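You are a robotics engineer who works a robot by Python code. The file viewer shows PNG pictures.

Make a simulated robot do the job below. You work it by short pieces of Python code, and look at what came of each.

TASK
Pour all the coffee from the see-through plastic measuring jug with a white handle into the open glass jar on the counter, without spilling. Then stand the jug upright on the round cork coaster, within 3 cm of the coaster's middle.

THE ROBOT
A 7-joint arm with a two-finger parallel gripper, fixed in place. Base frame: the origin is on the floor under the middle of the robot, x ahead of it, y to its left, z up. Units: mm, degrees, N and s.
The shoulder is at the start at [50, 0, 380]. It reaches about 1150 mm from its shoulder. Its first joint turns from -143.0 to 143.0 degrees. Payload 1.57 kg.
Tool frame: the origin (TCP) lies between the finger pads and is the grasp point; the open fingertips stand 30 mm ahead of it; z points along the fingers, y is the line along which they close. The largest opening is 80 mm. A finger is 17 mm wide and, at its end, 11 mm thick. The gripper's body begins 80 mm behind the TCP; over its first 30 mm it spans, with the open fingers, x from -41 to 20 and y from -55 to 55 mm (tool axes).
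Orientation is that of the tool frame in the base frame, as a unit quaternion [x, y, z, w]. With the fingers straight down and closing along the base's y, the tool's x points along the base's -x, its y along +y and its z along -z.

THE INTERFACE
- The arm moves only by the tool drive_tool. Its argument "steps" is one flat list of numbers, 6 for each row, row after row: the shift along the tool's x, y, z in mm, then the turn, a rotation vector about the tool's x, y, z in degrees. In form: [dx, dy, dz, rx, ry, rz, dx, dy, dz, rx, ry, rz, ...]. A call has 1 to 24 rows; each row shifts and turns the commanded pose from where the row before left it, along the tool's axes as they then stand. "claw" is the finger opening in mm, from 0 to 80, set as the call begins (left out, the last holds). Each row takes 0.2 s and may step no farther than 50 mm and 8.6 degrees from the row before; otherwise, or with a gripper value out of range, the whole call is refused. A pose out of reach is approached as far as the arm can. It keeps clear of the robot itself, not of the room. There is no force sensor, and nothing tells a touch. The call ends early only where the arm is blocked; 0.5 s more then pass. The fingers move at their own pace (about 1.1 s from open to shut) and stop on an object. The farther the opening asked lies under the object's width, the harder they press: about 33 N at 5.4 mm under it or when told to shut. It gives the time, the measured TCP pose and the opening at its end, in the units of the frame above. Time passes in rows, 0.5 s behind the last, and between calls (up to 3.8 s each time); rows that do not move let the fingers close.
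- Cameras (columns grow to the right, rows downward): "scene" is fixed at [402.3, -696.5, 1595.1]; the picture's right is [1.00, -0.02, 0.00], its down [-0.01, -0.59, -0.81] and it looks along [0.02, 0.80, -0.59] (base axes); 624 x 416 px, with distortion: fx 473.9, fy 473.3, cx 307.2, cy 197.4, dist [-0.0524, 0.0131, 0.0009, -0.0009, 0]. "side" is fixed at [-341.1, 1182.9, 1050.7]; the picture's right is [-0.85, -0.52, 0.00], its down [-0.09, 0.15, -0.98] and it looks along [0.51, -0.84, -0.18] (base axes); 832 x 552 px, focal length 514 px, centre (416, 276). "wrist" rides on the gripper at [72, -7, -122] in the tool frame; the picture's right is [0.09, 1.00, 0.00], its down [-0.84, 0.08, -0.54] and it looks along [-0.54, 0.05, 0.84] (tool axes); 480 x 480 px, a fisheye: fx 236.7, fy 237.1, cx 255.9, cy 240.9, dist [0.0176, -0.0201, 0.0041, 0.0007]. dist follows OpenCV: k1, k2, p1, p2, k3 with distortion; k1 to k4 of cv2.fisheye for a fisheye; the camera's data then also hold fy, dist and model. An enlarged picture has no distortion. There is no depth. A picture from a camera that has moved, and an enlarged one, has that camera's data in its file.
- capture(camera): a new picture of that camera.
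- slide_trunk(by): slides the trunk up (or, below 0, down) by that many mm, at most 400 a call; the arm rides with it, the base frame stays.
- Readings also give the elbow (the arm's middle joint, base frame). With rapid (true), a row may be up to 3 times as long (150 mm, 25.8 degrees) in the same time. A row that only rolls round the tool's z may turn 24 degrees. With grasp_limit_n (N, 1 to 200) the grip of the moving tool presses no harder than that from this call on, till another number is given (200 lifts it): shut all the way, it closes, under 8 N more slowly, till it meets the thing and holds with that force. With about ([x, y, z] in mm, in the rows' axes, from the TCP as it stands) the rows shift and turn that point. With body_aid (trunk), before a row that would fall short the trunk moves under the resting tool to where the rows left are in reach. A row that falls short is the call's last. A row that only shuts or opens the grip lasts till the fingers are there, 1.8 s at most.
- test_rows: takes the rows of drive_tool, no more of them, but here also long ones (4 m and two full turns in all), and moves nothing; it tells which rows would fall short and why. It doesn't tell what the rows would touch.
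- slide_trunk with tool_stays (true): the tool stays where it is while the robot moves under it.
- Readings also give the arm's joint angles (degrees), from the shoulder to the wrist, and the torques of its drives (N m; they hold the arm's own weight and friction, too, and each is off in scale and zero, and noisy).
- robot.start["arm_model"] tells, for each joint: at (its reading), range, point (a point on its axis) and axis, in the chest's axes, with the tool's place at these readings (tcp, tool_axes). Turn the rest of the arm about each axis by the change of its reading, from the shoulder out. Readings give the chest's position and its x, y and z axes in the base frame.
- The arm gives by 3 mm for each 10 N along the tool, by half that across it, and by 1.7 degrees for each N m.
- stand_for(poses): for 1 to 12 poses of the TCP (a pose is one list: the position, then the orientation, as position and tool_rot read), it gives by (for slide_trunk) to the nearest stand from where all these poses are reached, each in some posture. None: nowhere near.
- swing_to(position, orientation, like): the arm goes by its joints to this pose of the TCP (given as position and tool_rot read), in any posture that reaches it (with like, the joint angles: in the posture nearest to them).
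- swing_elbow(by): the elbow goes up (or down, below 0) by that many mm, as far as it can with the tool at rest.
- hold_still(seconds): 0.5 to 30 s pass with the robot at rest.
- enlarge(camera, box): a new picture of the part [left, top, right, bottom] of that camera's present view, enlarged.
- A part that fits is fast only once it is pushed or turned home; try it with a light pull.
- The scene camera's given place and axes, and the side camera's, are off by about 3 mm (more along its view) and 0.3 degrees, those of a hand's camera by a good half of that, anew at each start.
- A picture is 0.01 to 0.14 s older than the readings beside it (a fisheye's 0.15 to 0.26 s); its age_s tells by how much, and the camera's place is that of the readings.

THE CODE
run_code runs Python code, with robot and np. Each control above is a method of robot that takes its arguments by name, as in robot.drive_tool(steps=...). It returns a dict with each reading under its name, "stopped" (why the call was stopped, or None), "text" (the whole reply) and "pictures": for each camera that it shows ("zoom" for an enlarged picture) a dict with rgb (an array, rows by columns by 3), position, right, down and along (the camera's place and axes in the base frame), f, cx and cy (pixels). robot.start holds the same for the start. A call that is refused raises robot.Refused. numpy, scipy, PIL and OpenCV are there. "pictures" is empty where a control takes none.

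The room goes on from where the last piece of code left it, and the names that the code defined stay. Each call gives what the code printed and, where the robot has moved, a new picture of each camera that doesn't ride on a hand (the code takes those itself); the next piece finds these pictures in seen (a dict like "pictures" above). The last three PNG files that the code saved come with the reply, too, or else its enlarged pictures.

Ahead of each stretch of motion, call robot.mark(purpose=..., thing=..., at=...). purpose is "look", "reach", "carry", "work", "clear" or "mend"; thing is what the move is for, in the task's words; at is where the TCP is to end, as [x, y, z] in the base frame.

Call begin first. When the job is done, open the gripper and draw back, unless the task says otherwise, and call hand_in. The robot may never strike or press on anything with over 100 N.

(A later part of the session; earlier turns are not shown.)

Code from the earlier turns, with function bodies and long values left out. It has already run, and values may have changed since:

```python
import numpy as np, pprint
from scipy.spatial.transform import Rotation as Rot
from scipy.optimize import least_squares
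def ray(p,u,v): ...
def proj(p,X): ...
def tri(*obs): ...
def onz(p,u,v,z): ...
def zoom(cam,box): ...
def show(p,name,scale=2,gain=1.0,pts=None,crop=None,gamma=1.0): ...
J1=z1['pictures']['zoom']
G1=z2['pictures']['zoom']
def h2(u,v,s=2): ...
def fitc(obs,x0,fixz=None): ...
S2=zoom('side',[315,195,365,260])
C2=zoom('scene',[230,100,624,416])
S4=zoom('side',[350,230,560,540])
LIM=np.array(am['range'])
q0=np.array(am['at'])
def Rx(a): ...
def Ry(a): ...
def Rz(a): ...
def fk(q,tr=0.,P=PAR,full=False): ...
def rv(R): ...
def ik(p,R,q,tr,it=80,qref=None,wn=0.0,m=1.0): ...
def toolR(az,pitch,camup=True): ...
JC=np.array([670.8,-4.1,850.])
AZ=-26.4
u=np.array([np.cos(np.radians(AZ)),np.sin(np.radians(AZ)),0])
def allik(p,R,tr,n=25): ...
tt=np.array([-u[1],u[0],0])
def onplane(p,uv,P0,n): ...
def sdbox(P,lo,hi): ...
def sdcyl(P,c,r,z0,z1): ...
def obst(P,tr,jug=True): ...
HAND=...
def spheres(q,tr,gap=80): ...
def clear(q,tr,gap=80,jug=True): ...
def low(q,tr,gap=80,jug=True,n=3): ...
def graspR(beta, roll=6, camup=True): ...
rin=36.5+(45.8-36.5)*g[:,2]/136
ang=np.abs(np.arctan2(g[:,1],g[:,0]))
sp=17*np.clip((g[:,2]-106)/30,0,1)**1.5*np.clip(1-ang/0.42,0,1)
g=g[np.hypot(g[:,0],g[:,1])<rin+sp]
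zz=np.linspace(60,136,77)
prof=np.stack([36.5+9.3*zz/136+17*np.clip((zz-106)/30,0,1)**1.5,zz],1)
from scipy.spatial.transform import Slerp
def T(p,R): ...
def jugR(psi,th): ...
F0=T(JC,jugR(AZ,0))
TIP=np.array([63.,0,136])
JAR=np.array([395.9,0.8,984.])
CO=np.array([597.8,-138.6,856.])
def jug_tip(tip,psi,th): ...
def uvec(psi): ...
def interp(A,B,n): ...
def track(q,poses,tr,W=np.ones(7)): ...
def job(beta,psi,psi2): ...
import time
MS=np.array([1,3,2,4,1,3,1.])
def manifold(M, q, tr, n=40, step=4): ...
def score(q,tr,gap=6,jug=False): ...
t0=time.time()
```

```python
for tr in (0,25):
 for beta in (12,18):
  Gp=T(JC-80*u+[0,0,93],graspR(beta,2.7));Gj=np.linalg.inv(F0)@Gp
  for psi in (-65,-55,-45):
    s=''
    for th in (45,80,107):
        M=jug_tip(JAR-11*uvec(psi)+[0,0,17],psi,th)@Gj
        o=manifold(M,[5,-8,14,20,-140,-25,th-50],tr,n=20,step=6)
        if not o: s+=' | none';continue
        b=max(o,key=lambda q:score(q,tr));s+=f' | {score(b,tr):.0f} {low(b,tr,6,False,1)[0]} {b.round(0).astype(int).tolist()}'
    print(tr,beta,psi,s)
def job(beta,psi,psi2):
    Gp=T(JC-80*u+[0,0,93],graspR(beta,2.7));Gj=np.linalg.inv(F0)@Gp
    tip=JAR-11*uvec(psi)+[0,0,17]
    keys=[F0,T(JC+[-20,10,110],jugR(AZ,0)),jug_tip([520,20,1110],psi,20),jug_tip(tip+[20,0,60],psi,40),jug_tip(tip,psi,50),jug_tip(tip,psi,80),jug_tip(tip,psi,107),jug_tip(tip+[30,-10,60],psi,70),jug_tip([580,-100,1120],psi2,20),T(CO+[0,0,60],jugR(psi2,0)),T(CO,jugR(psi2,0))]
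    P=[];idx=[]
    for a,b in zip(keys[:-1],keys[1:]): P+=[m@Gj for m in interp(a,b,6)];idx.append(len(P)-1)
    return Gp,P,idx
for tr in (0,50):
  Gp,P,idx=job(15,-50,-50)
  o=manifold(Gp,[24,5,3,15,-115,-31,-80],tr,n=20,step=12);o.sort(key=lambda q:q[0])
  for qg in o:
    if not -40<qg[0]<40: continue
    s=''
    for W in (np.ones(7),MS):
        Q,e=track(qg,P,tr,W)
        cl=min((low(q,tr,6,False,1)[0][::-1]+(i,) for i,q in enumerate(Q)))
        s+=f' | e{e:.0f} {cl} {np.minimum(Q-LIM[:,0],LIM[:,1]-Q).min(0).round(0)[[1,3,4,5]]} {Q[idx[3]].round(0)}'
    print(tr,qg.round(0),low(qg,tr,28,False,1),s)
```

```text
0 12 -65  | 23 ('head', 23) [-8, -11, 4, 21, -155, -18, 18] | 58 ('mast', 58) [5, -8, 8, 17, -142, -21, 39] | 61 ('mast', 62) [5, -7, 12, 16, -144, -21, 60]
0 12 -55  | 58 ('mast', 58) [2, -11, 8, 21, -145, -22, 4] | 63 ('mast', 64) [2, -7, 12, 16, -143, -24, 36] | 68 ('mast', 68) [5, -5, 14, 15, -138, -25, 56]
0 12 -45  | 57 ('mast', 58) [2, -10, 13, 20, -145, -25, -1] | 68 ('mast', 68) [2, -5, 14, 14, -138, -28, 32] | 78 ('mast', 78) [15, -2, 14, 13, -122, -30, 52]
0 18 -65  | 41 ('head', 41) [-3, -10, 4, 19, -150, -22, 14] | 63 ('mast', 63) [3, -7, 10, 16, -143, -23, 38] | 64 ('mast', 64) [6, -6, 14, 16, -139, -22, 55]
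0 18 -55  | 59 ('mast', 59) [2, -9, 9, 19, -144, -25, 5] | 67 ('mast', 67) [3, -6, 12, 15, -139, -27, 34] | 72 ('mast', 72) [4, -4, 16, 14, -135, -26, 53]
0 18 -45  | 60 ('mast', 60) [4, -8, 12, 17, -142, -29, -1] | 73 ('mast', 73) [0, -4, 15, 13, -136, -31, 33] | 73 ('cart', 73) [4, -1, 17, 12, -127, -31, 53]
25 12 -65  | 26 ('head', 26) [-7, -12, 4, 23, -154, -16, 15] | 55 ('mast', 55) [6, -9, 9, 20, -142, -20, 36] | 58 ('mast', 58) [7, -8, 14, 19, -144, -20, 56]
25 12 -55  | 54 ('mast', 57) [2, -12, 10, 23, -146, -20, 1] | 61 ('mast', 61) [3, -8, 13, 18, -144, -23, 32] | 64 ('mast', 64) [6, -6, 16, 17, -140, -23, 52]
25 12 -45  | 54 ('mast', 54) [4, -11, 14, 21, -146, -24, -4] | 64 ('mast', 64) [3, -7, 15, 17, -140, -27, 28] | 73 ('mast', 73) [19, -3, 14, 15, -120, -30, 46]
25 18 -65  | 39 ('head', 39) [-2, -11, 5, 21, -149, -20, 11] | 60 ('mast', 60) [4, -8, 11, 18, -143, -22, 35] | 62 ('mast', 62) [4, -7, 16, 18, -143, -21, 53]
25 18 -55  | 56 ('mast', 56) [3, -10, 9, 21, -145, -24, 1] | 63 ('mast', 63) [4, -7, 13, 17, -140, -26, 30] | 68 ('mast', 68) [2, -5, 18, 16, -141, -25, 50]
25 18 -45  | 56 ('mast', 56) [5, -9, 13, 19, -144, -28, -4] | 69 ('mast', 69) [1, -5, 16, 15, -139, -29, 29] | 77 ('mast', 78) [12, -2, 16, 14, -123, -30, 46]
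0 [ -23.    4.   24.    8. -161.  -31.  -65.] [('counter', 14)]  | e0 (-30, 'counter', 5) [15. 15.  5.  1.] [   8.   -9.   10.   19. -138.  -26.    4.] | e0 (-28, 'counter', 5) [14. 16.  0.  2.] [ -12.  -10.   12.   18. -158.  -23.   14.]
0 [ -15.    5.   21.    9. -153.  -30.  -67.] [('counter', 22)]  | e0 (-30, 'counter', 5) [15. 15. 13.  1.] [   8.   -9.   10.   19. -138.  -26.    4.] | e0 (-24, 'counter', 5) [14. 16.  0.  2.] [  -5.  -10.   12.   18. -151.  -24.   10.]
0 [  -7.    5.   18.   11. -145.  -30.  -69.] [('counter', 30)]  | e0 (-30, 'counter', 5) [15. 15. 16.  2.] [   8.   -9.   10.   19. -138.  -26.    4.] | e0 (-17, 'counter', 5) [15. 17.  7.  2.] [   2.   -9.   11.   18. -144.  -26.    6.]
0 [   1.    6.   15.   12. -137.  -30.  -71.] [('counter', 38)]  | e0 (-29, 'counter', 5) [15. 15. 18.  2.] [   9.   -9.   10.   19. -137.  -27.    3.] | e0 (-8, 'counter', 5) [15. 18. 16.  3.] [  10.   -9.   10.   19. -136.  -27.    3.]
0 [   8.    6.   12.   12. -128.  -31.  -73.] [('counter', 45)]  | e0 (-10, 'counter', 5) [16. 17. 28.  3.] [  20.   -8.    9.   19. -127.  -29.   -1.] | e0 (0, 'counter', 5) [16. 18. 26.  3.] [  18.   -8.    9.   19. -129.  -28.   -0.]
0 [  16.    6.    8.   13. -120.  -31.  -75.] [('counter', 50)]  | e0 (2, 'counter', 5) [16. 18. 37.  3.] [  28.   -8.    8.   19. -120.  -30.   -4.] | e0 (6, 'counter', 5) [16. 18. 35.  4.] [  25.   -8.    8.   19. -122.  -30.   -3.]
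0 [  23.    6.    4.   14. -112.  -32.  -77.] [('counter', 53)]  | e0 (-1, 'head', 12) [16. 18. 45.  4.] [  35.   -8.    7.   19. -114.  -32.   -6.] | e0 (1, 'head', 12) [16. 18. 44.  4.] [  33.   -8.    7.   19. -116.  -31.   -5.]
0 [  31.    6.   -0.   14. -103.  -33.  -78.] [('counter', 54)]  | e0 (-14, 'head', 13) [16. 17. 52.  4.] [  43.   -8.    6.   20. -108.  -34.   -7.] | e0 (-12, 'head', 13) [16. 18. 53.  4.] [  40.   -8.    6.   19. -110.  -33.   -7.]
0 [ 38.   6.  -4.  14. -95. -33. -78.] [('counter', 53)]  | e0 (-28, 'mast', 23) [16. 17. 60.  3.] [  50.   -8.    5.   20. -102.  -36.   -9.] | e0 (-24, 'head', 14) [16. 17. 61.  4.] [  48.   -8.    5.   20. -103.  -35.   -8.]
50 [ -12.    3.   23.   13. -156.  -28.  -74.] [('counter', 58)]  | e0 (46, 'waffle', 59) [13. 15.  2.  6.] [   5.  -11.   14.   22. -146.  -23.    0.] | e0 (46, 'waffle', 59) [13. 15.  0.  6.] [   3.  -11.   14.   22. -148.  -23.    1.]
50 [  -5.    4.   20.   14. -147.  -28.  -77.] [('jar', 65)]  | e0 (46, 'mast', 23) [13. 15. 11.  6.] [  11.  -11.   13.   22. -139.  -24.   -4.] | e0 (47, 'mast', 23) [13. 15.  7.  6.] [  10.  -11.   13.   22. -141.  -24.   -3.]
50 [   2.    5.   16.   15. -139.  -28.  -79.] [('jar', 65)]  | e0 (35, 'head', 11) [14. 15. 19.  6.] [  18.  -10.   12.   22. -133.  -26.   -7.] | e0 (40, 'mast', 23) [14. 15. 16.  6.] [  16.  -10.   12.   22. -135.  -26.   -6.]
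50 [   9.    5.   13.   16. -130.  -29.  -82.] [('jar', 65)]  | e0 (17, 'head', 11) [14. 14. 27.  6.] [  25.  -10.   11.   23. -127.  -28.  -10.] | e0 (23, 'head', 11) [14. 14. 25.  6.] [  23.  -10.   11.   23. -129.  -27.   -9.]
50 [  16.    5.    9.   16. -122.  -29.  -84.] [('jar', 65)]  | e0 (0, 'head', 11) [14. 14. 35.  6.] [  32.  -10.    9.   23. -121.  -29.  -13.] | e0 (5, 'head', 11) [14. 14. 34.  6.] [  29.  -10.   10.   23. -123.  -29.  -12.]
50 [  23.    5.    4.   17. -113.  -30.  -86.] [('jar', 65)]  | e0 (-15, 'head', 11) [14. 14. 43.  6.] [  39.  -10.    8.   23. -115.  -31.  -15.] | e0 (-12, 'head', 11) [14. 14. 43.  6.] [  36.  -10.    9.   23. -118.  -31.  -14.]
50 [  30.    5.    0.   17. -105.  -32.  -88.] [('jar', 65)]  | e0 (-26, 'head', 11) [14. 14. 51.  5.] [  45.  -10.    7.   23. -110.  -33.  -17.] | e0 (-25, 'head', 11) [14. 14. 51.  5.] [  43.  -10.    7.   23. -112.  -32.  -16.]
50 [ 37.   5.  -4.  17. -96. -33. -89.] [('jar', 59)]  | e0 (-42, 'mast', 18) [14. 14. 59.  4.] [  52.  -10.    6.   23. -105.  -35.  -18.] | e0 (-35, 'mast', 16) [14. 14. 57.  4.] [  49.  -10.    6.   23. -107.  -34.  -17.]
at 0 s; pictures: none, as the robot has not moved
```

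```python
from scipy.optimize import minimize
TR=65;BETA=18
HAND[9]=[80,-8,-135,27]
print('cabinet handle',tri((G1,*h2(284,8)),(S4,*h2(386,227,1.5))),tri((C2,*h2(214,716)),(S4,*h2(668,168,1.5))))
Gp=T(JC-80.1*u+[0,0,93],graspR(BETA,2.7,False));Gj=np.linalg.inv(F0)@Gp
Pre=Gp.copy();Pre[:3,3]-=58*Gp[:3,2]
for M in (Gp,Pre):
    o=manifold(M,[0,5,16,15,40,28,-79],TR,n=20,step=12);o.sort(key=lambda q:q[0])
    for q in o:
        if -40<q[0]<30: print(q.round(0),low(q,TR,28,False,3))
    print()
qpre,e=ik(Pre[:3,3],Pre[:3,:3],[-3,3,22,15,35,28,-77],TR,wn=0.002);print(qpre,e)
def cvec(q,tr,gap,jug=True):
    P,r=spheres(q,tr,gap);D=obst(P,tr,jug);return np.array(list(D.values()))-r
def plan(qa,qb,N,init,tr,gapf,want=60,wt=0.02,jugf=lambda f:True):
    def unpack(x): return np.vstack([qa,x.reshape(-1,7),qb])
    fs=np.linspace(0,1,N+2)
    def node(q,i):
        c=cvec(q,tr,gapf(fs[i]),jugf(fs[i]));c[:,:2]=999
        pen=np.maximum(0,want-c);p,R=fk(q,tr)
        return np.r_[np.sqrt((pen**2).sum(0))*0.6,np.maximum(0,12-np.minimum(q-LIM[:,0],LIM[:,1]-q)*MS)*2],p
    def res(x):
        Q=unpack(x);nd=[node(q,i) for i,q in enumerate(Q)];Pp=np.array([n[1] for n in nd])
        return np.r_[np.concatenate([n[0] for n in nd[1:-1]]),(np.diff(Q,axis=0)*MS).ravel()*0.6,(np.diff(Q,2,axis=0)*MS).ravel()*2,np.diff(Pp,axis=0).ravel()*0.15,np.diff(Pp,2,axis=0).ravel()*0.4]
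    x0=init[1:-1].ravel();r0=res(x0)
    # sparsity
    S=np.zeros((len(r0),len(x0)),bool);k=len(node(qa,0)[0]);row=0
    def mark(nrow,idxs):
        nonlocal row
        for j in idxs:
            if 1<=j<=N: S[row:row+nrow,(j-1)*7:j*7]=True
        row+=nrow
    for i in range(1,N+1): mark(k,[i])
    for i in range(N+1): mark(7,[i,i+1])
    for i in range(N): mark(7,[i,i+1,i+2])
    for i in range(N+1): mark(3,[i,i+1])
    for i in range(N): mark(3,[i,i+1,i+2])
    s=least_squares(res,x0,jac_sparsity=S,max_nfev=60,x_scale=np.tile(1/MS,N))
    return unpack(s.x),s.cost
def lin(keys,N):
    keys=np.array(keys,float);t=np.linspace(0,len(keys)-1,N+2);return np.stack([np.interp(t,np.arange(len(keys)),keys[:,j]) for j in range(7)],1)
t0=time.time()
Q1,c=plan(q0,qpre,22,lin([q0,[-72,8,0,24,15,3,20],[-70,5,0,14,30,5,0],[-25,-5,10,15,50,18,-40],qpre],22),TR,lambda f:80 if f<.2 else 28,jugf=lambda f:f<0.9)
print(c,time.time()-t0)
for i,q in enumerate(Q1):
    p,R=fk(q,TR);print(i,q.round(0),p.round(0),R[:,2].round(2),low(q,TR,28,True,2))
```

```text
cabinet handle (array([291.8, 347.9, 780.7]), [0.1, 0.1]) (array([ 283.4, -145.2,  739. ]), [1.2, 1.2])
[-35.  -0.  30.  10.  -4.  28. -66.] [('counter', 32), ('cab', 32), ('cart', 44)]
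[-27.   1.  28.  11.   5.  28. -68.] [('counter', 32), ('cab', 32), ('cart', 53)]
[-20.   2.  26.  12.  13.  28. -70.] [('counter', 32), ('cab', 32), ('cart', 63)]
[-12.   3.  23.  13.  22.  28. -73.] [('counter', 32), ('cab', 32), ('jar', 65)]
[ -5.   4.  20.  14.  30.  28. -76.] [('counter', 32), ('cab', 32), ('jar', 65)]
[  2.   5.  16.  15.  38.  28. -79.] [('counter', 32), ('cab', 32), ('jar', 65)]
[  9.   5.  12.  16.  47.  29. -82.] [('counter', 32), ('cab', 32), ('jar', 65)]
[ 16.   5.   8.  16.  55.  29. -84.] [('counter', 32), ('cab', 32), ('jar', 65)]
[ 23.   5.   4.  17.  64.  30. -86.] [('counter', 32), ('cab', 32), ('jar', 65)]
[ 30.   5.  -0.  17.  72.  31. -88.] [('counter', 32), ('cab', 32), ('jar', 65)]

[-33.  -1.  30.   8.  -3.  31. -66.] [('waffle', 30), ('cart', 39), ('counter', 50)]
[-25.   1.  28.   9.   6.  31. -68.] [('waffle', 32), ('cart', 47), ('counter', 50)]
[-17.   2.  26.  10.  14.  31. -70.] [('waffle', 35), ('counter', 50), ('cab', 50)]
[ -9.   3.  23.  11.  22.  31. -72.] [('waffle', 38), ('counter', 50), ('cab', 50)]
[ -2.   4.  20.  13.  30.  31. -75.] [('waffle', 42), ('counter', 50), ('cab', 50)]
[  6.   5.  17.  14.  38.  31. -78.] [('waffle', 46), ('counter', 50), ('cab', 50)]
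[ 13.   5.  13.  14.  46.  31. -80.] [('counter', 50), ('cab', 50), ('waffle', 51)]
[ 21.   5.   9.  15.  55.  32. -82.] [('counter', 50), ('cab', 50), ('waffle', 55)]
[ 28.   6.   5.  16.  63.  33. -85.] [('counter', 50), ('cab', 50), ('waffle', 56)]

[  0.07   4.26  19.62  12.84  31.75  30.93 -75.46] 5.0781712037387683e-05
1384.8012988543885 27.963835954666138
0 [-52.   6.  -2.  36.  13.   7.  42.] [261. 275. 399.] [-0.  0. -1.] [('cab', 11), ('counter', 25)]
1 [-60.   4.  -1.  35.   9.  10.  37.] [210. 298. 435.] [-0.05 -0.   -1.  ] [('counter', 49), ('cab', 51)]
2 [-63.   3.   1.  34.   6.  12.  33.] [177. 311. 473.] [-0.11  0.02 -0.99] [('mast', 56), ('counter', 59)]
3 [-63.   1.   3.  33.   5.  15.  28.] [157. 318. 513.] [-0.17  0.05 -0.98] [('mast', 56), ('counter', 60)]
4 [-63.  -1.   5.  33.   4.  17.  23.] [146. 318. 556.] [-0.2   0.09 -0.97] [('counter', 60), ('head', 60)]
5 [-62.  -2.   6.  32.   4.  20.  18.] [141. 315. 601.] [-0.23  0.15 -0.96] [('head', 60), ('counter', 61)]
6 [-60.  -4.   7.  31.   4.  22.  13.] [142. 308. 647.] [-0.24  0.21 -0.95] [('counter', 60), ('head', 67)]
7 [-58.  -6.   8.  30.   5.  23.   8.] [146. 298. 693.] [-0.23  0.28 -0.93] [('counter', 65), ('head', 65)]
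8 [-55.  -7.   9.  29.   6.  25.   3.] [154. 286. 738.] [-0.21  0.36 -0.91] [('counter', 66), ('head', 70)]
9 [-51.  -8.   9.  27.   6.  26.  -2.] [166. 271. 783.] [-0.18  0.45 -0.88] [('counter', 58), ('cart', 70)]
10 [-46.  -9.  10.  26.   7.  27.  -7.] [182. 254. 826.] [-0.13  0.53 -0.84] [('counter', 60), ('cart', 64)]
11 [-42.  -9.  11.  25.   8.  28. -12.] [203. 236. 868.] [-0.06  0.6  -0.8 ] [('cart', 64), ('counter', 73)]
12 [-37.  -9.  11.  23.   8.  29. -17.] [226. 215. 906.] [ 0.03  0.66 -0.75] [('counter', 59), ('cart', 68)]
13 [-31.  -9.  12.  22.   9.  30. -22.] [253. 192. 942.] [ 0.12  0.7  -0.7 ] [('counter', 68), ('cart', 73)]
14 [-26.  -9.  12.  20.  10.  30. -27.] [282. 167. 974.] [ 0.21  0.73 -0.65] [('jar', 78), ('cart', 81)]
15 [-21.  -8.  13.  19.  11.  30. -33.] [ 313.  141. 1003.] [ 0.3   0.74 -0.6 ] [('jar', 70), ('mast', 84)]
16 [-17.  -7.  13.  17.  13.  30. -38.] [ 344.  113. 1027.] [ 0.38  0.74 -0.55] [('jar', 64), ('mast', 80)]
17 [-12.  -6.  14.  16.  14.  30. -43.] [ 377.   85. 1045.] [ 0.45  0.74 -0.5 ] [('jar', 59), ('mast', 77)]
18 [ -9.  -4.  15.  15.  17.  30. -48.] [ 411.   59. 1056.] [ 0.5   0.74 -0.46] [('jar', 58), ('mast', 77)]
19 [ -6.  -3.  15.  14.  19.  30. -53.] [ 446.   35. 1057.] [ 0.52  0.74 -0.42] [('jar', 58), ('mast', 79)]
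20 [ -4.  -1.  16.  13.  22.  30. -59.] [ 482.   16. 1047.] [ 0.53  0.76 -0.38] [('jar', 58), ('mast', 84)]
21 [ -2.   1.  18.  13.  26.  30. -64.] [ 516.    0. 1028.] [ 0.51  0.78 -0.35] [('jar', 58), ('jug', 75)]
22 [ -1.   3.  19.  13.  29.  31. -70.] [547. -11. 998.] [ 0.48  0.81 -0.33] [('jug', 37), ('jar', 53)]
23 [  0.   4.  20.  13.  32.  31. -75.] [574. -18. 961.] [ 0.44  0.85 -0.31] [('jug', 11), ('waffle', 43)]
at 0 s; pictures: none, as the robot has not moved
```

```python
from scipy.interpolate import CubicSpline
_obst=obst
def obst(P,tr,jug=True):
    D=_obst(P,tr,jug);D['cabh']=np.minimum(sdbox(P,[284,338,590],[330,358,790]),sdbox(P,[280,-158,590],[330,-135,790]));return D
def rows_from(M0,poses):
    out=[];A=M0
    for B in poses:
        out.append(np.r_[A[:3,:3].T@(B[:3,3]-A[:3,3]),np.degrees(rv(A[:3,:3].T@B[:3,:3]))]);A=B
    return np.array(out)
def retime(f,n,ramp=(3,3),s0=0,s1=1,wr=50/8.6):
    S=np.linspace(s0,s1,400);P=[f(s) for s in S];r=rows_from(P[0],P[1:])
    d=np.r_[0,np.cumsum(np.hypot(np.linalg.norm(r[:,:3],axis=1),wr*np.linalg.norm(r[:,3:],axis=1)))]
    k=np.arange(n)+.5;v=np.minimum(1,np.minimum(k/ramp[0],(n-k)/ramp[1]));v=np.sin(v*np.pi/2)
    c=np.cumsum(v)/v.sum()*d[-1]
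    return [f(s) for s in np.interp(c,d,S)]
def track2(q,poses,tr,W,qr=None,k=0.):
    out=[];emax=0
    for M in poses:
        if qr is not None:
            J=fk(q,tr,full=True)[3];J[3:]*=200;v=np.linalg.svd(J)[2][-1]
            q=q+np.clip(k*v*(v@(qr-q)),-4,4)
        Q,e=track(q,[M],tr,W);q=Q[0];out.append(q);emax=max(emax,e)
    return np.array(out),emax
def robust(q,poses,tr,gap=28,jug=True,skip=0):
    for name,W,qr,k in [('plain',np.ones(7),None,0),('wt',MS,None,0),('rng',100/(LIM[:,1]-LIM[:,0]),None,0),('mid',np.ones(7),LIM.mean(1),.15),('home',np.ones(7),q0,.1)]:
        Q,e=track2(q,poses,tr,W,qr,k)
        cl=sorted((low(x,tr,gap,jug,1)[0][::-1]+(i,) for i,x in enumerate(Q) if i>=skip))
        print(name,'err',round(e,1),cl[:2],Q[len(Q)//2].round(0),Q[-1].round(0))
cs=CubicSpline(np.linspace(0,1,len(Q1)),Q1)
f1=lambda s:T(*fk(cs(s),TR))
PA=retime(f1,16,(3,3),0,12/23);RA=rows_from(f1(0),PA)
print(np.linalg.norm(RA[:,:3],axis=1).round(0),np.linalg.norm(RA[:,3:],axis=1).round(1))
robust(q0,PA,TR,skip=2)
PB=retime(f1,18,(3,4),12/23,1);RB=rows_from(PA[-1],PB)
print(np.linalg.norm(RB[:,:3],axis=1).round(0),np.linalg.norm(RB[:,3:],axis=1).round(1))
robust(q0,PA+PB,TR,jug=False,skip=2)
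print([low(q0,t,80,True,3) for t in (0,30,65)])
```

```text
[ 9. 24. 34. 37. 39. 41. 44. 45. 46. 46. 46. 46. 46. 44. 32. 12.] [2.1 5.7 7.6 7.6 7.3 7.  6.6 6.2 6.1 6.1 6.1 6.2 6.2 6.  4.4 1.6]
plain err 0.0 [(15, 'cart', 15), (17, 'cart', 14)] [-61.  -5.  11.  30.  -3.  22.  17.] [-58. -11.  17.  23. -14.  28.   2.]
wt err 0.0 [(25, 'cabh', 2), (32, 'cart', 15)] [-60.  -5.   9.  30.   2.  22.  13.] [-50. -10.  15.  23.  -6.  28.  -5.]
rng err 0.0 [(25, 'cabh', 2), (35, 'cabh', 3)] [-57.  -5.   3.  30.  13.  23.   4.] [-31.  -9.  10.  23.  14.  30. -22.]
mid err 0.0 [(25, 'cabh', 2), (35, 'cabh', 3)] [-58.  -5.   6.  30.   8.  22.   9.] [-40. -10.  12.  23.   5.  29. -14.]
home err 0.0 [(17, 'cart', 15), (19, 'cart', 14)] [-61.  -5.  11.  30.  -2.  22.  17.] [-57. -11.  16.  23. -13.  28.   1.]
[ 8. 21. 29. 30. 30. 31. 31. 31. 32. 33. 34. 35. 36. 36. 35. 29. 19.  7.] [1.  2.8 3.8 3.9 3.9 3.8 3.7 3.6 3.4 3.1 2.6 2.2 1.9 2.  2.2 2.  1.4 0.5]
plain err 0.0 [(-20, 'cart', 33), (-18, 'cart', 32)] [-58. -11.  17.  22. -16.  29.   0.] [-65. -10.  31.   7. -43.  30. -54.]
wt err 0.0 [(-1, 'cart', 33), (1, 'cart', 32)] [-50. -11.  15.  22.  -8.  29.  -6.] [-58.  -8.  31.   6. -34.  30. -58.]
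rng err 0.0 [(25, 'cabh', 2), (35, 'cabh', 3)] [-29.  -9.  10.  22.  14.  30. -24.] [-15.   3.  25.  11.  16.  31. -71.]
mid err 0.0 [(25, 'cabh', 2), (32, 'waffle', 33)] [-37. -10.  12.  22.   6.  29. -17.] [-27.   1.  28.   9.   4.  31. -67.]
home err 0.0 [(-1, 'cart', 32), (-1, 'cart', 33)] [-57. -11.  16.  22. -14.  29.  -0.] [-58.  -8.  31.   6. -34.  30. -58.]
[[('cab', 11), ('cabh', 25), ('counter', 34)], [('cab', 11), ('cabh', 19), ('counter', 33)], [('cab', 11), ('cabh', 18), ('counter', 25)]]
at 0 s; pictures: none, as the robot has not moved
```

```python
def swingcheck(qa,qb,tr,gap=28,jug=True,n=30):
    Q=np.linspace(qa,qb,n);P=np.array([fk(q,tr)[0] for q in Q]);d=P[-1]-P[0];d/=np.linalg.norm(d)
    dev=np.linalg.norm(np.cross(P-P[0],d),axis=1).max()
    C={}
    for q in Q[1:]:
        for k,v in clear(q,tr,gap,jug).items(): C[k]=min(C.get(k,999),v)
    return sorted(C.items(),key=lambda kv:kv[1])[:4],round(dev)
for i in (6,8,10,12):
    PA=retime(f1,16,(3,3),0,i/23)
    for W in (np.ones(7),100/(LIM[:,1]-LIM[:,0])):
        qa=track2(q0,PA,TR,W)[0][-1]
        print(i,qa.round(0),[ (j,swingcheck(qa,Q1[j],TR)) for j in (20,21,22)])
for i in (3,6,8,10,12): print(i,swingcheck(q0,Q1[i],TR,80))
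```

```text
6 [-62.  -4.  10.  31.  -2.  21.  18.] [(20, ([('cab', -51), ('jar', -50), ('counter', -46), ('cabh', -6)], 125)), (21, ([('cab', -59), ('counter', -44), ('jar', -40), ('cabh', -12)], 133)), (22, ([('cab', -72), ('counter', -43), ('jar', -16), ('cabh', -13)], 139))]
6 [-58.  -4.   3.  31.  13.  22.   6.] [(20, ([('jar', -41), ('counter', -40), ('cab', -39), ('cabh', -9)], 133)), (21, ([('cab', -47), ('counter', -46), ('jar', -38), ('cabh', -14)], 142)), (22, ([('cab', -59), ('counter', -43), ('blender', -19), ('cabh', -16)], 150))]
8 [-60.  -7.  14.  28.  -5.  25.  13.] [(20, ([('jar', -39), ('counter', -23), ('cab', -21), ('blender', 21)], 95)), (21, ([('jar', -56), ('counter', -27), ('cab', -27), ('blender', 11)], 104)), (22, ([('cab', -37), ('jar', -37), ('counter', -27), ('blender', 3)], 111))]
8 [-51.  -7.   5.  29.  14.  25.  -4.] [(20, ([('jar', -29), ('counter', -20), ('cab', -8), ('blender', 15)], 103)), (21, ([('jar', -44), ('counter', -25), ('cab', -13), ('blender', 3)], 113)), (22, ([('jar', -35), ('counter', -23), ('cab', -21), ('blender', -9)], 122))]
10 [-58. -10.  16.  26.  -9.  27.   8.] [(20, ([('jar', -25), ('counter', 8), ('cab', 18), ('cart', 41)], 68)), (21, ([('jar', -43), ('counter', 3), ('cab', 12), ('blender', 40)], 78)), (22, ([('jar', -58), ('counter', -3), ('cab', 5), ('blender', 30)], 87))]
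10 [-41.  -9.   7.  26.  15.  28. -14.] [(20, ([('jar', -14), ('counter', 18), ('cab', 29), ('blender', 47)], 74)), (21, ([('jar', -31), ('counter', 13), ('cab', 24), ('blender', 36)], 83)), (22, ([('jar', -48), ('counter', 8), ('cab', 17), ('blender', 27)], 92))]
12 [-58. -11.  17.  23. -14.  28.   2.] [(20, ([('jar', -5), ('cart', 20), ('counter', 49), ('cab', 58)], 48)), (21, ([('jar', -23), ('cart', 21), ('counter', 46), ('cab', 54)], 58)), (22, ([('jar', -40), ('cart', 21), ('jug', 37), ('counter', 43)], 67))]
12 [-31.  -9.  10.  23.  14.  30. -22.] [(20, ([('jar', 2), ('counter', 52), ('cab', 63), ('blender', 79)], 47)), (21, ([('jar', -15), ('counter', 51), ('cab', 60), ('blender', 71)], 56)), (22, ([('jar', -31), ('jug', 37), ('counter', 49), ('cab', 57)], 64))]
3 ([('cab', 13), ('cabh', 14), ('counter', 27), ('mast', 56)], 10)
6 ([('cabh', 11), ('cab', 13), ('counter', 20), ('head', 59)], 31)
8 ([('cabh', 3), ('counter', 9), ('cab', 12), ('head', 57)], 49)
10 ([('cabh', -14), ('counter', -13), ('cab', 3), ('head', 58)], 72)
12 ([('counter', -42), ('cabh', -33), ('cab', -24), ('blender', 52)], 97)
at 0 s; pictures: none, as the robot has not moved
```

```python
def pose(r): return T(r['position'],Rot.from_quat(r['tool_rot']).as_matrix())
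def trunk(r): return r['chest position'][2]-464.5
def rep(r,gap=24,jug=True):
    q=np.array(r['joint angles']);print('t',r['clock'],'stopped',r['stopped'],'p',r['position'],'gap',r['finger_gap'],'q',q,'tr',round(trunk(r),1),'tau',r['joint torques']);print(low(q,trunk(r),gap,jug,4));return q
PA=retime(f1,14,(3,3),0,10/23)
RA=rows_from(f1(0),PA);print(np.linalg.norm(RA[:,:3],axis=1).max(),np.linalg.norm(RA[:,3:],axis=1).max())
robust(q0,PA,TR,skip=3)
robot.mark(purpose='reach',thing='measuring jug',at=PA[-1][:3,3].round(0).tolist())
r=robot.slide_trunk(by=65);q=rep(r)
RA=rows_from(pose(r),PA)
print(robot.test_rows(steps=RA.ravel().tolist())['text'])
r=robot.drive_tool(steps=RA.ravel().tolist(),claw=24);qA=rep(r);print(PA[-1][:3,3],r['text'])
```

```text
45.38110912599314 7.515998384826836
plain err 0.0 [(35, 'cabh', 3), (37, 'cart', 13)] [-63.  -3.   9.  31.  -1.  20.  20.] [-58. -10.  16.  26.  -9.  27.   8.]
wt err 0.0 [(35, 'cabh', 3), (43, 'cabh', 4)] [-62.  -3.   7.  31.   3.  20.  17.] [-53.  -9.  13.  26.  -2.  27.   1.]
rng err 0.0 [(35, 'cabh', 3), (38, 'head', 7)] [-60.  -3.   3.  31.  13.  21.  10.] [-41.  -9.   7.  26.  15.  28. -14.]
mid err 0.0 [(35, 'cabh', 3), (43, 'cabh', 4)] [-61.  -3.   4.  31.   9.  20.  13.] [-46.  -9.  10.  26.   7.  27.  -7.]
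home err 0.0 [(35, 'cabh', 3), (39, 'cart', 13)] [-63.  -3.   8.  31.  -1.  20.  20.] [-58. -10.  16.  26.  -8.  27.   7.]
t 1.4 stopped None p [261.1, 275.3, 398.3] gap 80.1 q [-52.4   5.7  -2.3  35.7  12.5   6.8  42.1] tr 63.9 tau [-0.12, -10.75, 0.46, -1.78, -0.03, -0.16, 0.0]
[('cab', 11), ('cabh', 18), ('counter', 26), ('mast', 73)]
every row is in reach
t 4.7 stopped None p [178.7, 252.5, 824.8] gap 23.5 q [-57.7  -9.8  15.8  25.9  -8.9  27.    7.3] tr 65.2 tau [-0.25, -2.06, -2.37, -5.01, 0.69, -0.5, 0.02]
[('cart', 36), ('counter', 62), ('cab', 78), ('base', 85)]
[182.45 254.47 826.25] clock: 4.7
position: [178.7, 252.5, 824.8]
tool_rot: [-0.475, 0.833, 0.271, 0.08]
finger_gap: 23.5
joint angles: [-57.7, -9.8, 15.8, 25.9, -8.9, 27.0, 7.3]
joint torques: [-0.25, -2.06, -2.37, -5.01, 0.69, -0.5, 0.02]
elbow: [128.0, -106.2, 1014.5]
joints allow a turn about the tool's z of: [160.0, -240.0]
trunk travel left (down, up): [-165.0, 45.0]
chest position: [-0.8, 0.7, 529.7]
chest axes: [[1.0, 0.0, 0.0002], [0.0, 1.0, -0.0007], [-0.0002, 0.0007, 1.0]]
at 5 s; pictures: scene, side
```

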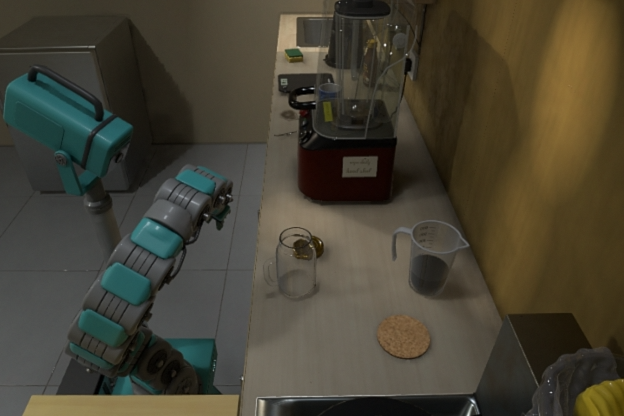

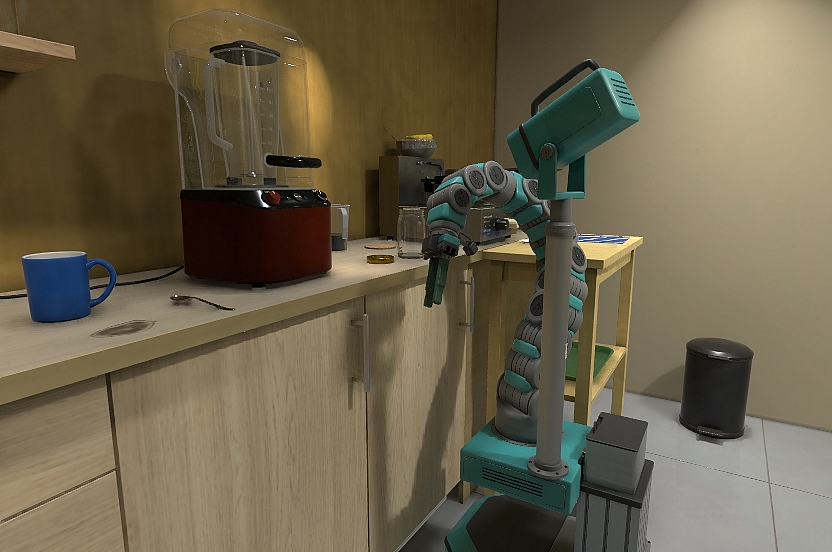

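```python
print(fk(qA,65.2)[0],pose(r)[:3,3],np.degrees(rv(pose(r)[:3,:3]@PA[-1][:3,:3].T)))
def resB(x):
    out=[]
    for a,b,n in ((qA,x,14),(x,qpre,8)):
        for i,q in enumerate(np.linspace(a,b,n+1)[1:-1 if b is qpre else None]):
            c=cvec(q,TR,24,b is not qpre);c[:,:2]=999;out.append(np.sqrt((np.maximum(0,55-c)**2).sum(0)))
    pb=fk(x,TR)[0]
    return np.r_[np.concatenate(out),0.3*(x-qA)*MS,0.5*(x-qpre)*MS,0.15*(pb-Pre[:3,3]),0.1*(pb-fk(qA,TR)[0])]
s=least_squares(resB,Q1[18],max_nfev=40);qB=s.x;pB,RB_=fk(qB,TR)
print(qB,pB,RB_[:,2],swingcheck(qA,qB,TR,24),swingcheck(qB,qpre,TR,24,False))
for q in np.linspace(qA,qB,10): print(fk(q,TR)[0].round(0),low(q,TR,24))
```

```text
[180.74 251.53 826.87] [178.7 252.5 824.8] [ 0.03 -0.06 -0.05]
[ -5.95  -2.75  17.2   11.97  34.03  35.09 -39.54] [ 358.12   55.12 1114.14] [ 0.29  0.92 -0.28] ([('cart', 39), ('counter', 45), ('jar', 51), ('cab', 60)], 53) ([('waffle', 43), ('jar', 48), ('counter', 50), ('cab', 50)], 16)
[181. 252. 827.] [('cart', 36), ('counter', 62), ('cab', 78)]
[205. 248. 856.] [('cart', 47), ('counter', 60), ('cab', 72)]
[231. 241. 886.] [('counter', 52), ('cart', 57), ('cab', 71)]
[257. 229. 918.] [('counter', 47), ('cab', 60), ('cart', 66)]
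[283. 212. 952.] [('counter', 70), ('jar', 70), ('cab', 74)]
[307. 189. 985.] [('jar', 58), ('cart', 81), ('base', 86)]
[ 328.  161. 1019.] [('jar', 52), ('mast', 85), ('base', 86)]
[ 344.  129. 1052.] [('jar', 54), ('mast', 82), ('base', 86)]
[ 354.   93. 1084.] [('jar', 71), ('mast', 80), ('base', 86)]
[ 358.   55. 1114.] [('mast', 79), ('base', 86), ('jar', 97)]
at 5 s; pictures: none, as the robot has not moved
```

```python
robot.mark(purpose='reach',thing='measuring jug',at=pB.round(0).tolist())
r=robot.swing_to(position=pB.tolist(),orientation=Rot.from_matrix(RB_).as_quat().tolist(),like=qB.tolist());q=rep(r)
print(pB,np.degrees(rv(pose(r)[:3,:3]@RB_.T)),fk(q,trunk(r))[0])
CMD=T(pB,RB_)
WB=robot.capture(camera='wrist')['pictures']['wrist'];show(WB,'a.png',2,1.3)
```

```text
t 8.0 stopped None p [359.0, 55.7, 1115.0] gap 23.5 q [ -5.1  -2.6  17.   11.9  35.   35.3 -39.7] tr 65.4 tau [-0.52, -4.49, -4.88, -4.03, 1.56, -0.58, -0.01]
[('mast', 79), ('base', 86), ('jar', 98), ('cart', 103)]
[ 358.12   55.12 1114.14] [-0.19  0.06 -0.06] [ 357.51   54.83 1115.3 ]
at 8 s; pictures: scene, side, a.png
```

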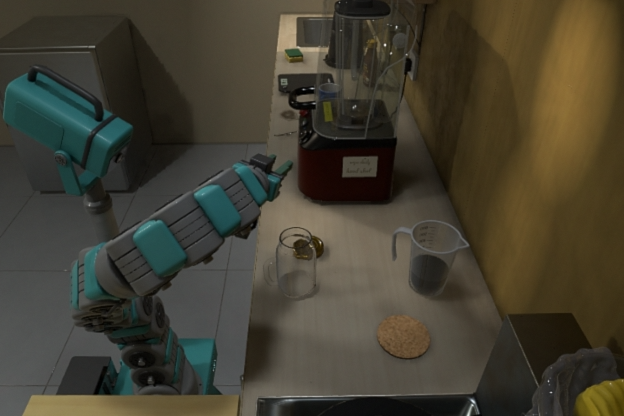

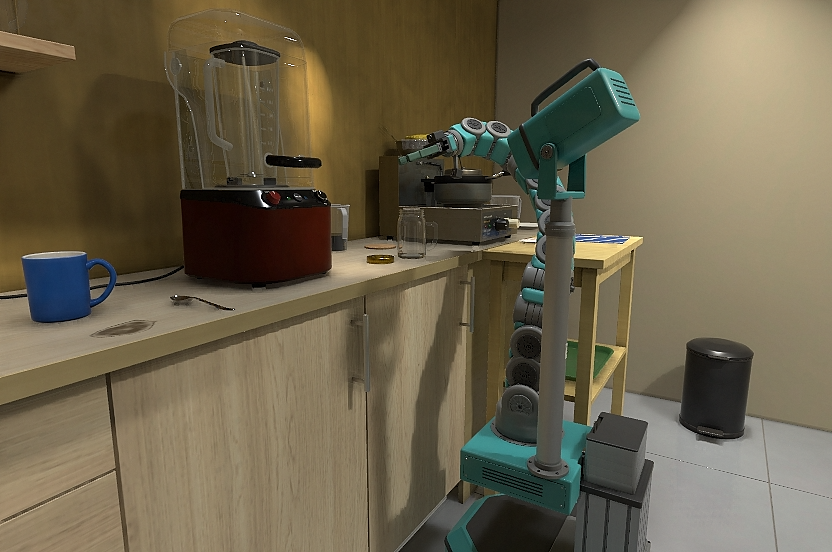

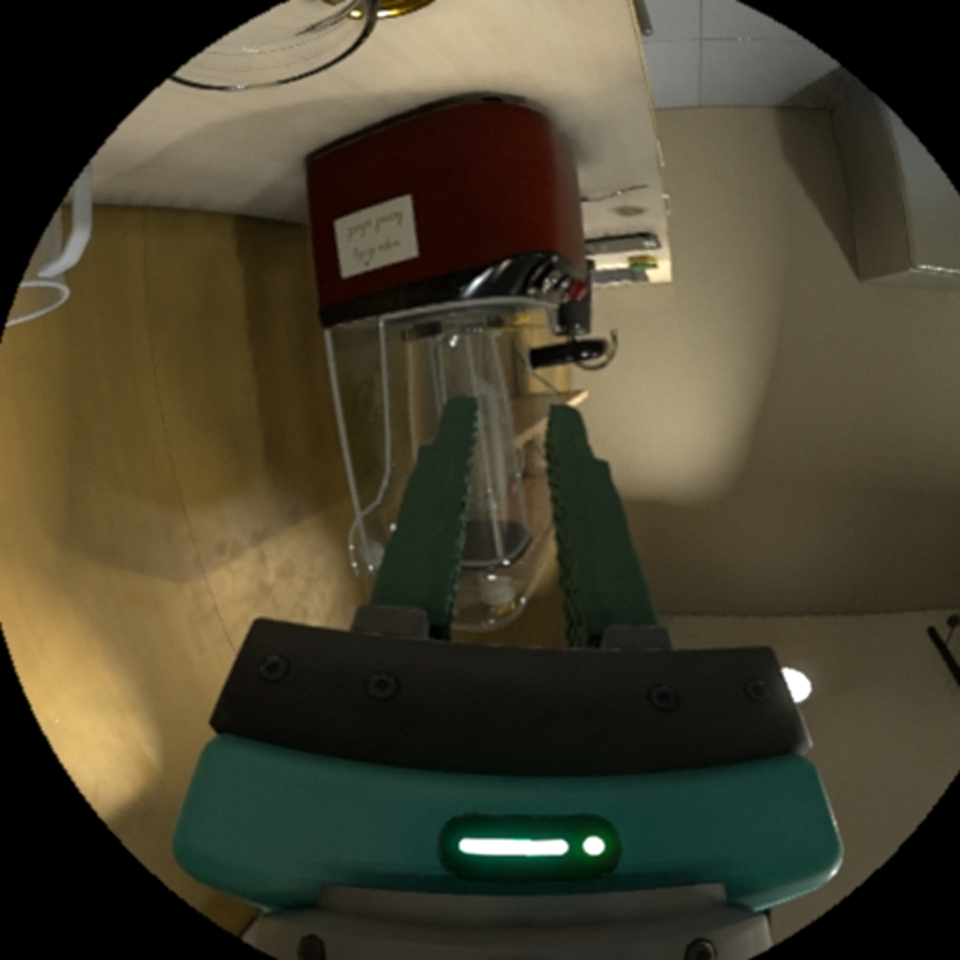

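```python
from scipy.interpolate import PchipInterpolator
qnow=q.copy()
def curve(keys,ts=None):
    P=np.array([k[:3,3] for k in keys]);R0=keys[0][:3,:3];V=np.array([rv(k[:3,:3]@R0.T) for k in keys])
    if ts is None:
        d=np.hypot(np.linalg.norm(np.diff(P,axis=0),axis=1),200*np.linalg.norm(np.diff(V,axis=0),axis=1));ts=np.r_[0,np.cumsum(d)]/d.sum()
    c=CubicSpline(ts,np.c_[P,V],bc_type='natural')
    return lambda s:T(c(s)[:3],Rot.from_rotvec(c(s)[3:]).as_matrix()@R0)
def jcurve(keys):
    # keys: tip xyz, psi, theta
    K=np.array(keys,float);d=np.linalg.norm(np.diff(K,axis=0)*[1,1,1,2,2.5],axis=1);ts=np.r_[0,np.cumsum(d)]/d.sum()
    c=PchipInterpolator(ts,K);return lambda s:(lambda k:jug_tip(k[:3],k[3],k[4]))(c(s))
a_=np.linspace(0,2*np.pi,36,endpoint=False)
JP=np.vstack([np.stack([rr*np.cos(a_),rr*np.sin(a_),z+0*a_],1) for z,rr in [(0,38.5),(20,40),(40,41.5),(60,43),(80,44.5),(100,46),(120,47.5),(136,49.5)]]+[np.stack([rr*np.cos(a_),rr*np.sin(a_),0*a_],1) for rr in (10,25)]+[[[65,0,136],[59,0,129],[54,0,122],[51,0,115],[48,0,108],[-74,0,44],[-80,0,76]]])
def jugclear(F):
    P=JP@F[:3,:3].T+F[:3,3];D=obst(P,TR,False)
    D['jar']=np.minimum.reduce([sdcyl(P,JAR,43,850,962),sdcyl(P,JAR,34,850,984),sdcyl(P,(352,-22),15,860,955)])
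    return sorted(((k,round(float(v.min()))) for k,v in D.items() if k!='cab'),key=lambda kv:kv[1])[:2]
mid=T(*fk((qB+qpre)/2,TR));mid[:3,3]+=[8,-12,8]
near=Pre.copy();near[:3,3]+=[-28,-14,28]
fB=curve([CMD,mid,Pre]);PB=retime(fB,12,(3,4))
QB,e=track(qnow,PB,TR)
for M,x in zip(PB,QB): print(M[:3,3].round(0),x.round(0),low(x,TR,24,True,3))
qg=track(QB[-1],interp(Pre,Gp,4),TR)[0][-1];print('grasp',qg.round(0),low(qg,TR,24,False))
def keys_job(psi,psi2):
    t0=(F0@np.r_[TIP,1])[:3];tip=JAR-11*uvec(psi)+[0,0,17];tc=CO+63*uvec(psi2)+[0,0,136]
    carry=[[*t0,AZ,0],[*(t0+[-6,3,35]),AZ,0],[640,5,1100,AZ-5,0],[510,35,1135,(AZ+psi)/2-3,8],[*(tip+[18,18,75]),psi,30],[*(tip+[0,0,8]),psi,46]]
    pour=[[*(tip+[0,0,8]),psi,46],[*tip,psi,58],[*tip,psi,108]]
    back=[[*tip,psi,108],[*(tip+[0,0,12]),psi,80],[*(tip+[50,-10,85]),psi,50],[560,-90,1140,psi2,15],[*(tc+[-8,5,70]),psi2,0],[*tc,psi2,0]]
    return carry,pour,back
for psi,psi2 in ((-45,-55),(-52,-55),(-52,-62)):
    x=qg;print(psi,psi2)
    for K in keys_job(psi,psi2):
        f=jcurve(K);Fs=[f(s) for s in np.linspace(0,1,25)[1:]];Q,e=track(x,[F@Gj for F in Fs],TR);x=Q[-1]
        print('  e',round(e,1),sorted((low(y,TR,6,False,1)[0][::-1]+(i,) for i,y in enumerate(Q)))[:3],'jug',sorted((jugclear(F)[0][::-1]+(i,) for i,F in enumerate(Fs)))[:3],x.round(0),np.minimum(Q-LIM[:,0],LIM[:,1]-Q).min(0).round(0))
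```

```text
[ 365.   53. 1112.] [ -5.  -2.  17.  12.  35.  35. -41.] [('mast', 80), ('base', 86), ('jar', 93)]
[ 384.   47. 1105.] [ -5.  -2.  17.  12.  34.  35. -43.] [('mast', 81), ('jar', 83), ('base', 86)]
[ 410.   38. 1096.] [ -6.  -1.  18.  11.  34.  35. -46.] [('jar', 73), ('mast', 84), ('base', 86)]
[ 436.   29. 1085.] [ -6.   0.  18.  11.  33.  35. -49.] [('jar', 67), ('base', 86), ('mast', 87)]
[ 461.   21. 1072.] [ -6.   1.  19.  10.  32.  35. -52.] [('jar', 66), ('waffle', 80), ('base', 86)]
[ 485.   13. 1056.] [ -6.   2.  19.  10.  31.  34. -56.] [('waffle', 69), ('jar', 70), ('base', 86)]
[ 507.    5. 1038.] [ -6.   2.  20.  11.  30.  34. -60.] [('jar', 63), ('waffle', 63), ('base', 86)]
[ 527.   -1. 1017.] [ -6.   3.  20.  11.  29.  33. -64.] [('waffle', 59), ('jar', 60), ('jug', 64)]
[545.  -8. 996.] [ -6.   3.  21.  11.  28.  32. -67.] [('jug', 41), ('waffle', 54), ('jar', 56)]
[560. -13. 978.] [ -5.   3.  21.  12.  27.  32. -71.] [('jug', 26), ('waffle', 48), ('jar', 58)]
[570. -16. 965.] [ -5.   4.  22.  12.  26.  31. -73.] [('jug', 16), ('waffle', 42), ('counter', 54)]
[574. -18. 961.] [ -5.   4.  22.  12.  26.  31. -74.] [('jug', 12), ('waffle', 40), ('counter', 50)]
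grasp [ -8.   4.  21.  14.  27.  28. -75.] [('counter', 32), ('cab', 32), ('jar', 65)]
-45 -55
  e 0.0 [(22, 'jar', 7), (26, 'jar', 6), (27, 'jar', 8)] jug [(18, 'jar', 23), (22, 'counter', 0), (29, 'jar', 15)] [  9. -10.  15.  22.  36.  27.  -8.] [132.  14.  16.  15. 126.   9. 100.]
  e 0.0 [(50, 'mast', 0), (50, 'mast', 1), (51, 'mast', 2)] jug [(15, 'jar', 4), (15, 'jar', 5), (15, 'jar', 6)] [13. -3. 18. 17. 53. 29. 40.] [128.  14.  18.  16. 111.  10. 132.]
  e 0.0 [(38, 'counter', 23), (48, 'jar', 22), (59, 'jar', 21)] jug [(6, 'counter', 23), (17, 'jar', 0), (22, 'jar', 1)] [ 11.  -2.  19.  21.  21.  18. -66.] [129.  18.  17.  16. 113.   8. 106.]
-52 -55
  e 0.0 [(22, 'jar', 7), (26, 'jar', 6), (27, 'jar', 8)] jug [(18, 'jar', 23), (22, 'counter', 0), (34, 'jar', 15)] [  9. -11.  12.  23.  38.  24.  -5.] [132.  13.  16.  14. 125.   9. 100.]
  e 0.0 [(47, 'mast', 0), (47, 'mast', 1), (48, 'mast', 2)] jug [(15, 'jar', 4), (15, 'jar', 5), (15, 'jar', 6)] [16. -5. 17. 19. 52. 26. 40.] [125.  13.  19.  15. 112.  12. 132.]
  e 0.0 [(38, 'counter', 23), (48, 'jar', 22), (56, 'mast', 2)] jug [(6, 'counter', 23), (17, 'jar', 0), (22, 'jar', 1)] [ 11.  -2.  19.  21.  21.  18. -66.] [126.  17.  17.  16. 113.  11. 106.]
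-52 -62
  e 0.0 [(22, 'jar', 7), (26, 'jar', 6), (27, 'jar', 8)] jug [(18, 'jar', 23), (22, 'counter', 0), (34, 'jar', 15)] [  9. -11.  12.  23.  38.  24.  -5.] [132.  13.  16.  14. 125.   9. 100.]
  e 0.0 [(47, 'mast', 0), (47, 'mast', 1), (48, 'mast', 2)] jug [(15, 'jar', 4), (15, 'jar', 5), (15, 'jar', 6)] [16. -5. 17. 19. 52. 26. 40.] [125.  13.  19.  15. 112.  12. 132.]
  e 0.0 [(34, 'jar', 23), (40, 'jar', 22), (49, 'head', 12)] jug [(6, 'counter', 23), (17, 'jar', 0), (22, 'jar', 1)] [ 11.  -3.  17.  23.  21.  15. -61.] [126.  17.  19.  14. 113.  11. 111.]
at 8 s; pictures: none, as the robot has not moved
```

```python
def go(poses,**kw):
    global CMD,r,q
    R_=rows_from(CMD,poses)
    print('rows',len(R_),'max',np.linalg.norm(R_[:,:3],axis=1).max().round(1),np.linalg.norm(R_[:,3:],axis=1).max().round(1))
    t=robot.test_rows(steps=R_.ravel().tolist())['text']
    if t!='every row is in reach': print('NOT RUN',t);return
    r=robot.drive_tool(steps=R_.ravel().tolist(),**kw);CMD=poses[-1].copy();q=rep(r,r['finger_gap'],False)
    print('off',pose(r)[:3,3]-CMD[:3,3],np.degrees(rv(pose(r)[:3,:3]@CMD[:3,:3].T)))
robot.mark(purpose='reach',thing='measuring jug',at=Pre[:3,3].round(0).tolist())
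go(PB)
W1=robot.capture(camera='wrist')['pictures']['wrist']
HP=np.array([(JC-rr*u+w*tt+[0,0,z-850]) for rr,z in [(73.6,894.5),(76.5,910),(79.3,926),(80.1,943),(80.9,960),(72,977),(50,978)] for w in (-7,)])
HP=np.vstack([HP,HP+14*tt])
FP=np.array([[x,y,z,1] for x in (-8.5,8.5) for y in (-12,12) for z in (30,)])
rimP=JC+np.stack([47.5*np.cos(a_),47.5*np.sin(a_),136+0*a_],1);baseP=JC+np.stack([37.5*np.cos(a_),37.5*np.sin(a_),1+0*a_],1)
allP=np.vstack([HP,(FP@pose(r).T)[:,:3],rimP,baseP])
show(W1,'a.png',2.5,1.5,pts=allP)
Z1=zoom('scene',[350,205,480,305]);show(Z1,'b.png',2,1.8,pts=allP)
Z2=zoom('side',[315,180,425,262]);show(Z2,'c.png',1.5,1.5,pts=allP)
```

```text
rows 12 max 29.7 1.7
t 11.3 stopped None p [572.8, -19.3, 960.7] gap 23.5 q [ -6.5   3.6  22.3  11.8  24.8  31.  -73.2] tr 65.0 tau [-0.01, -9.13, -6.98, -3.53, 1.83, -0.4, 0.01]
[('waffle', 39), ('counter', 51), ('cab', 51), ('jar', 64)]
off [-0.97 -1.78 -0.2 ] [-0.12 -0.03  0.07]
at 11 s; pictures: scene, side, a.png, b.png, c.png
```

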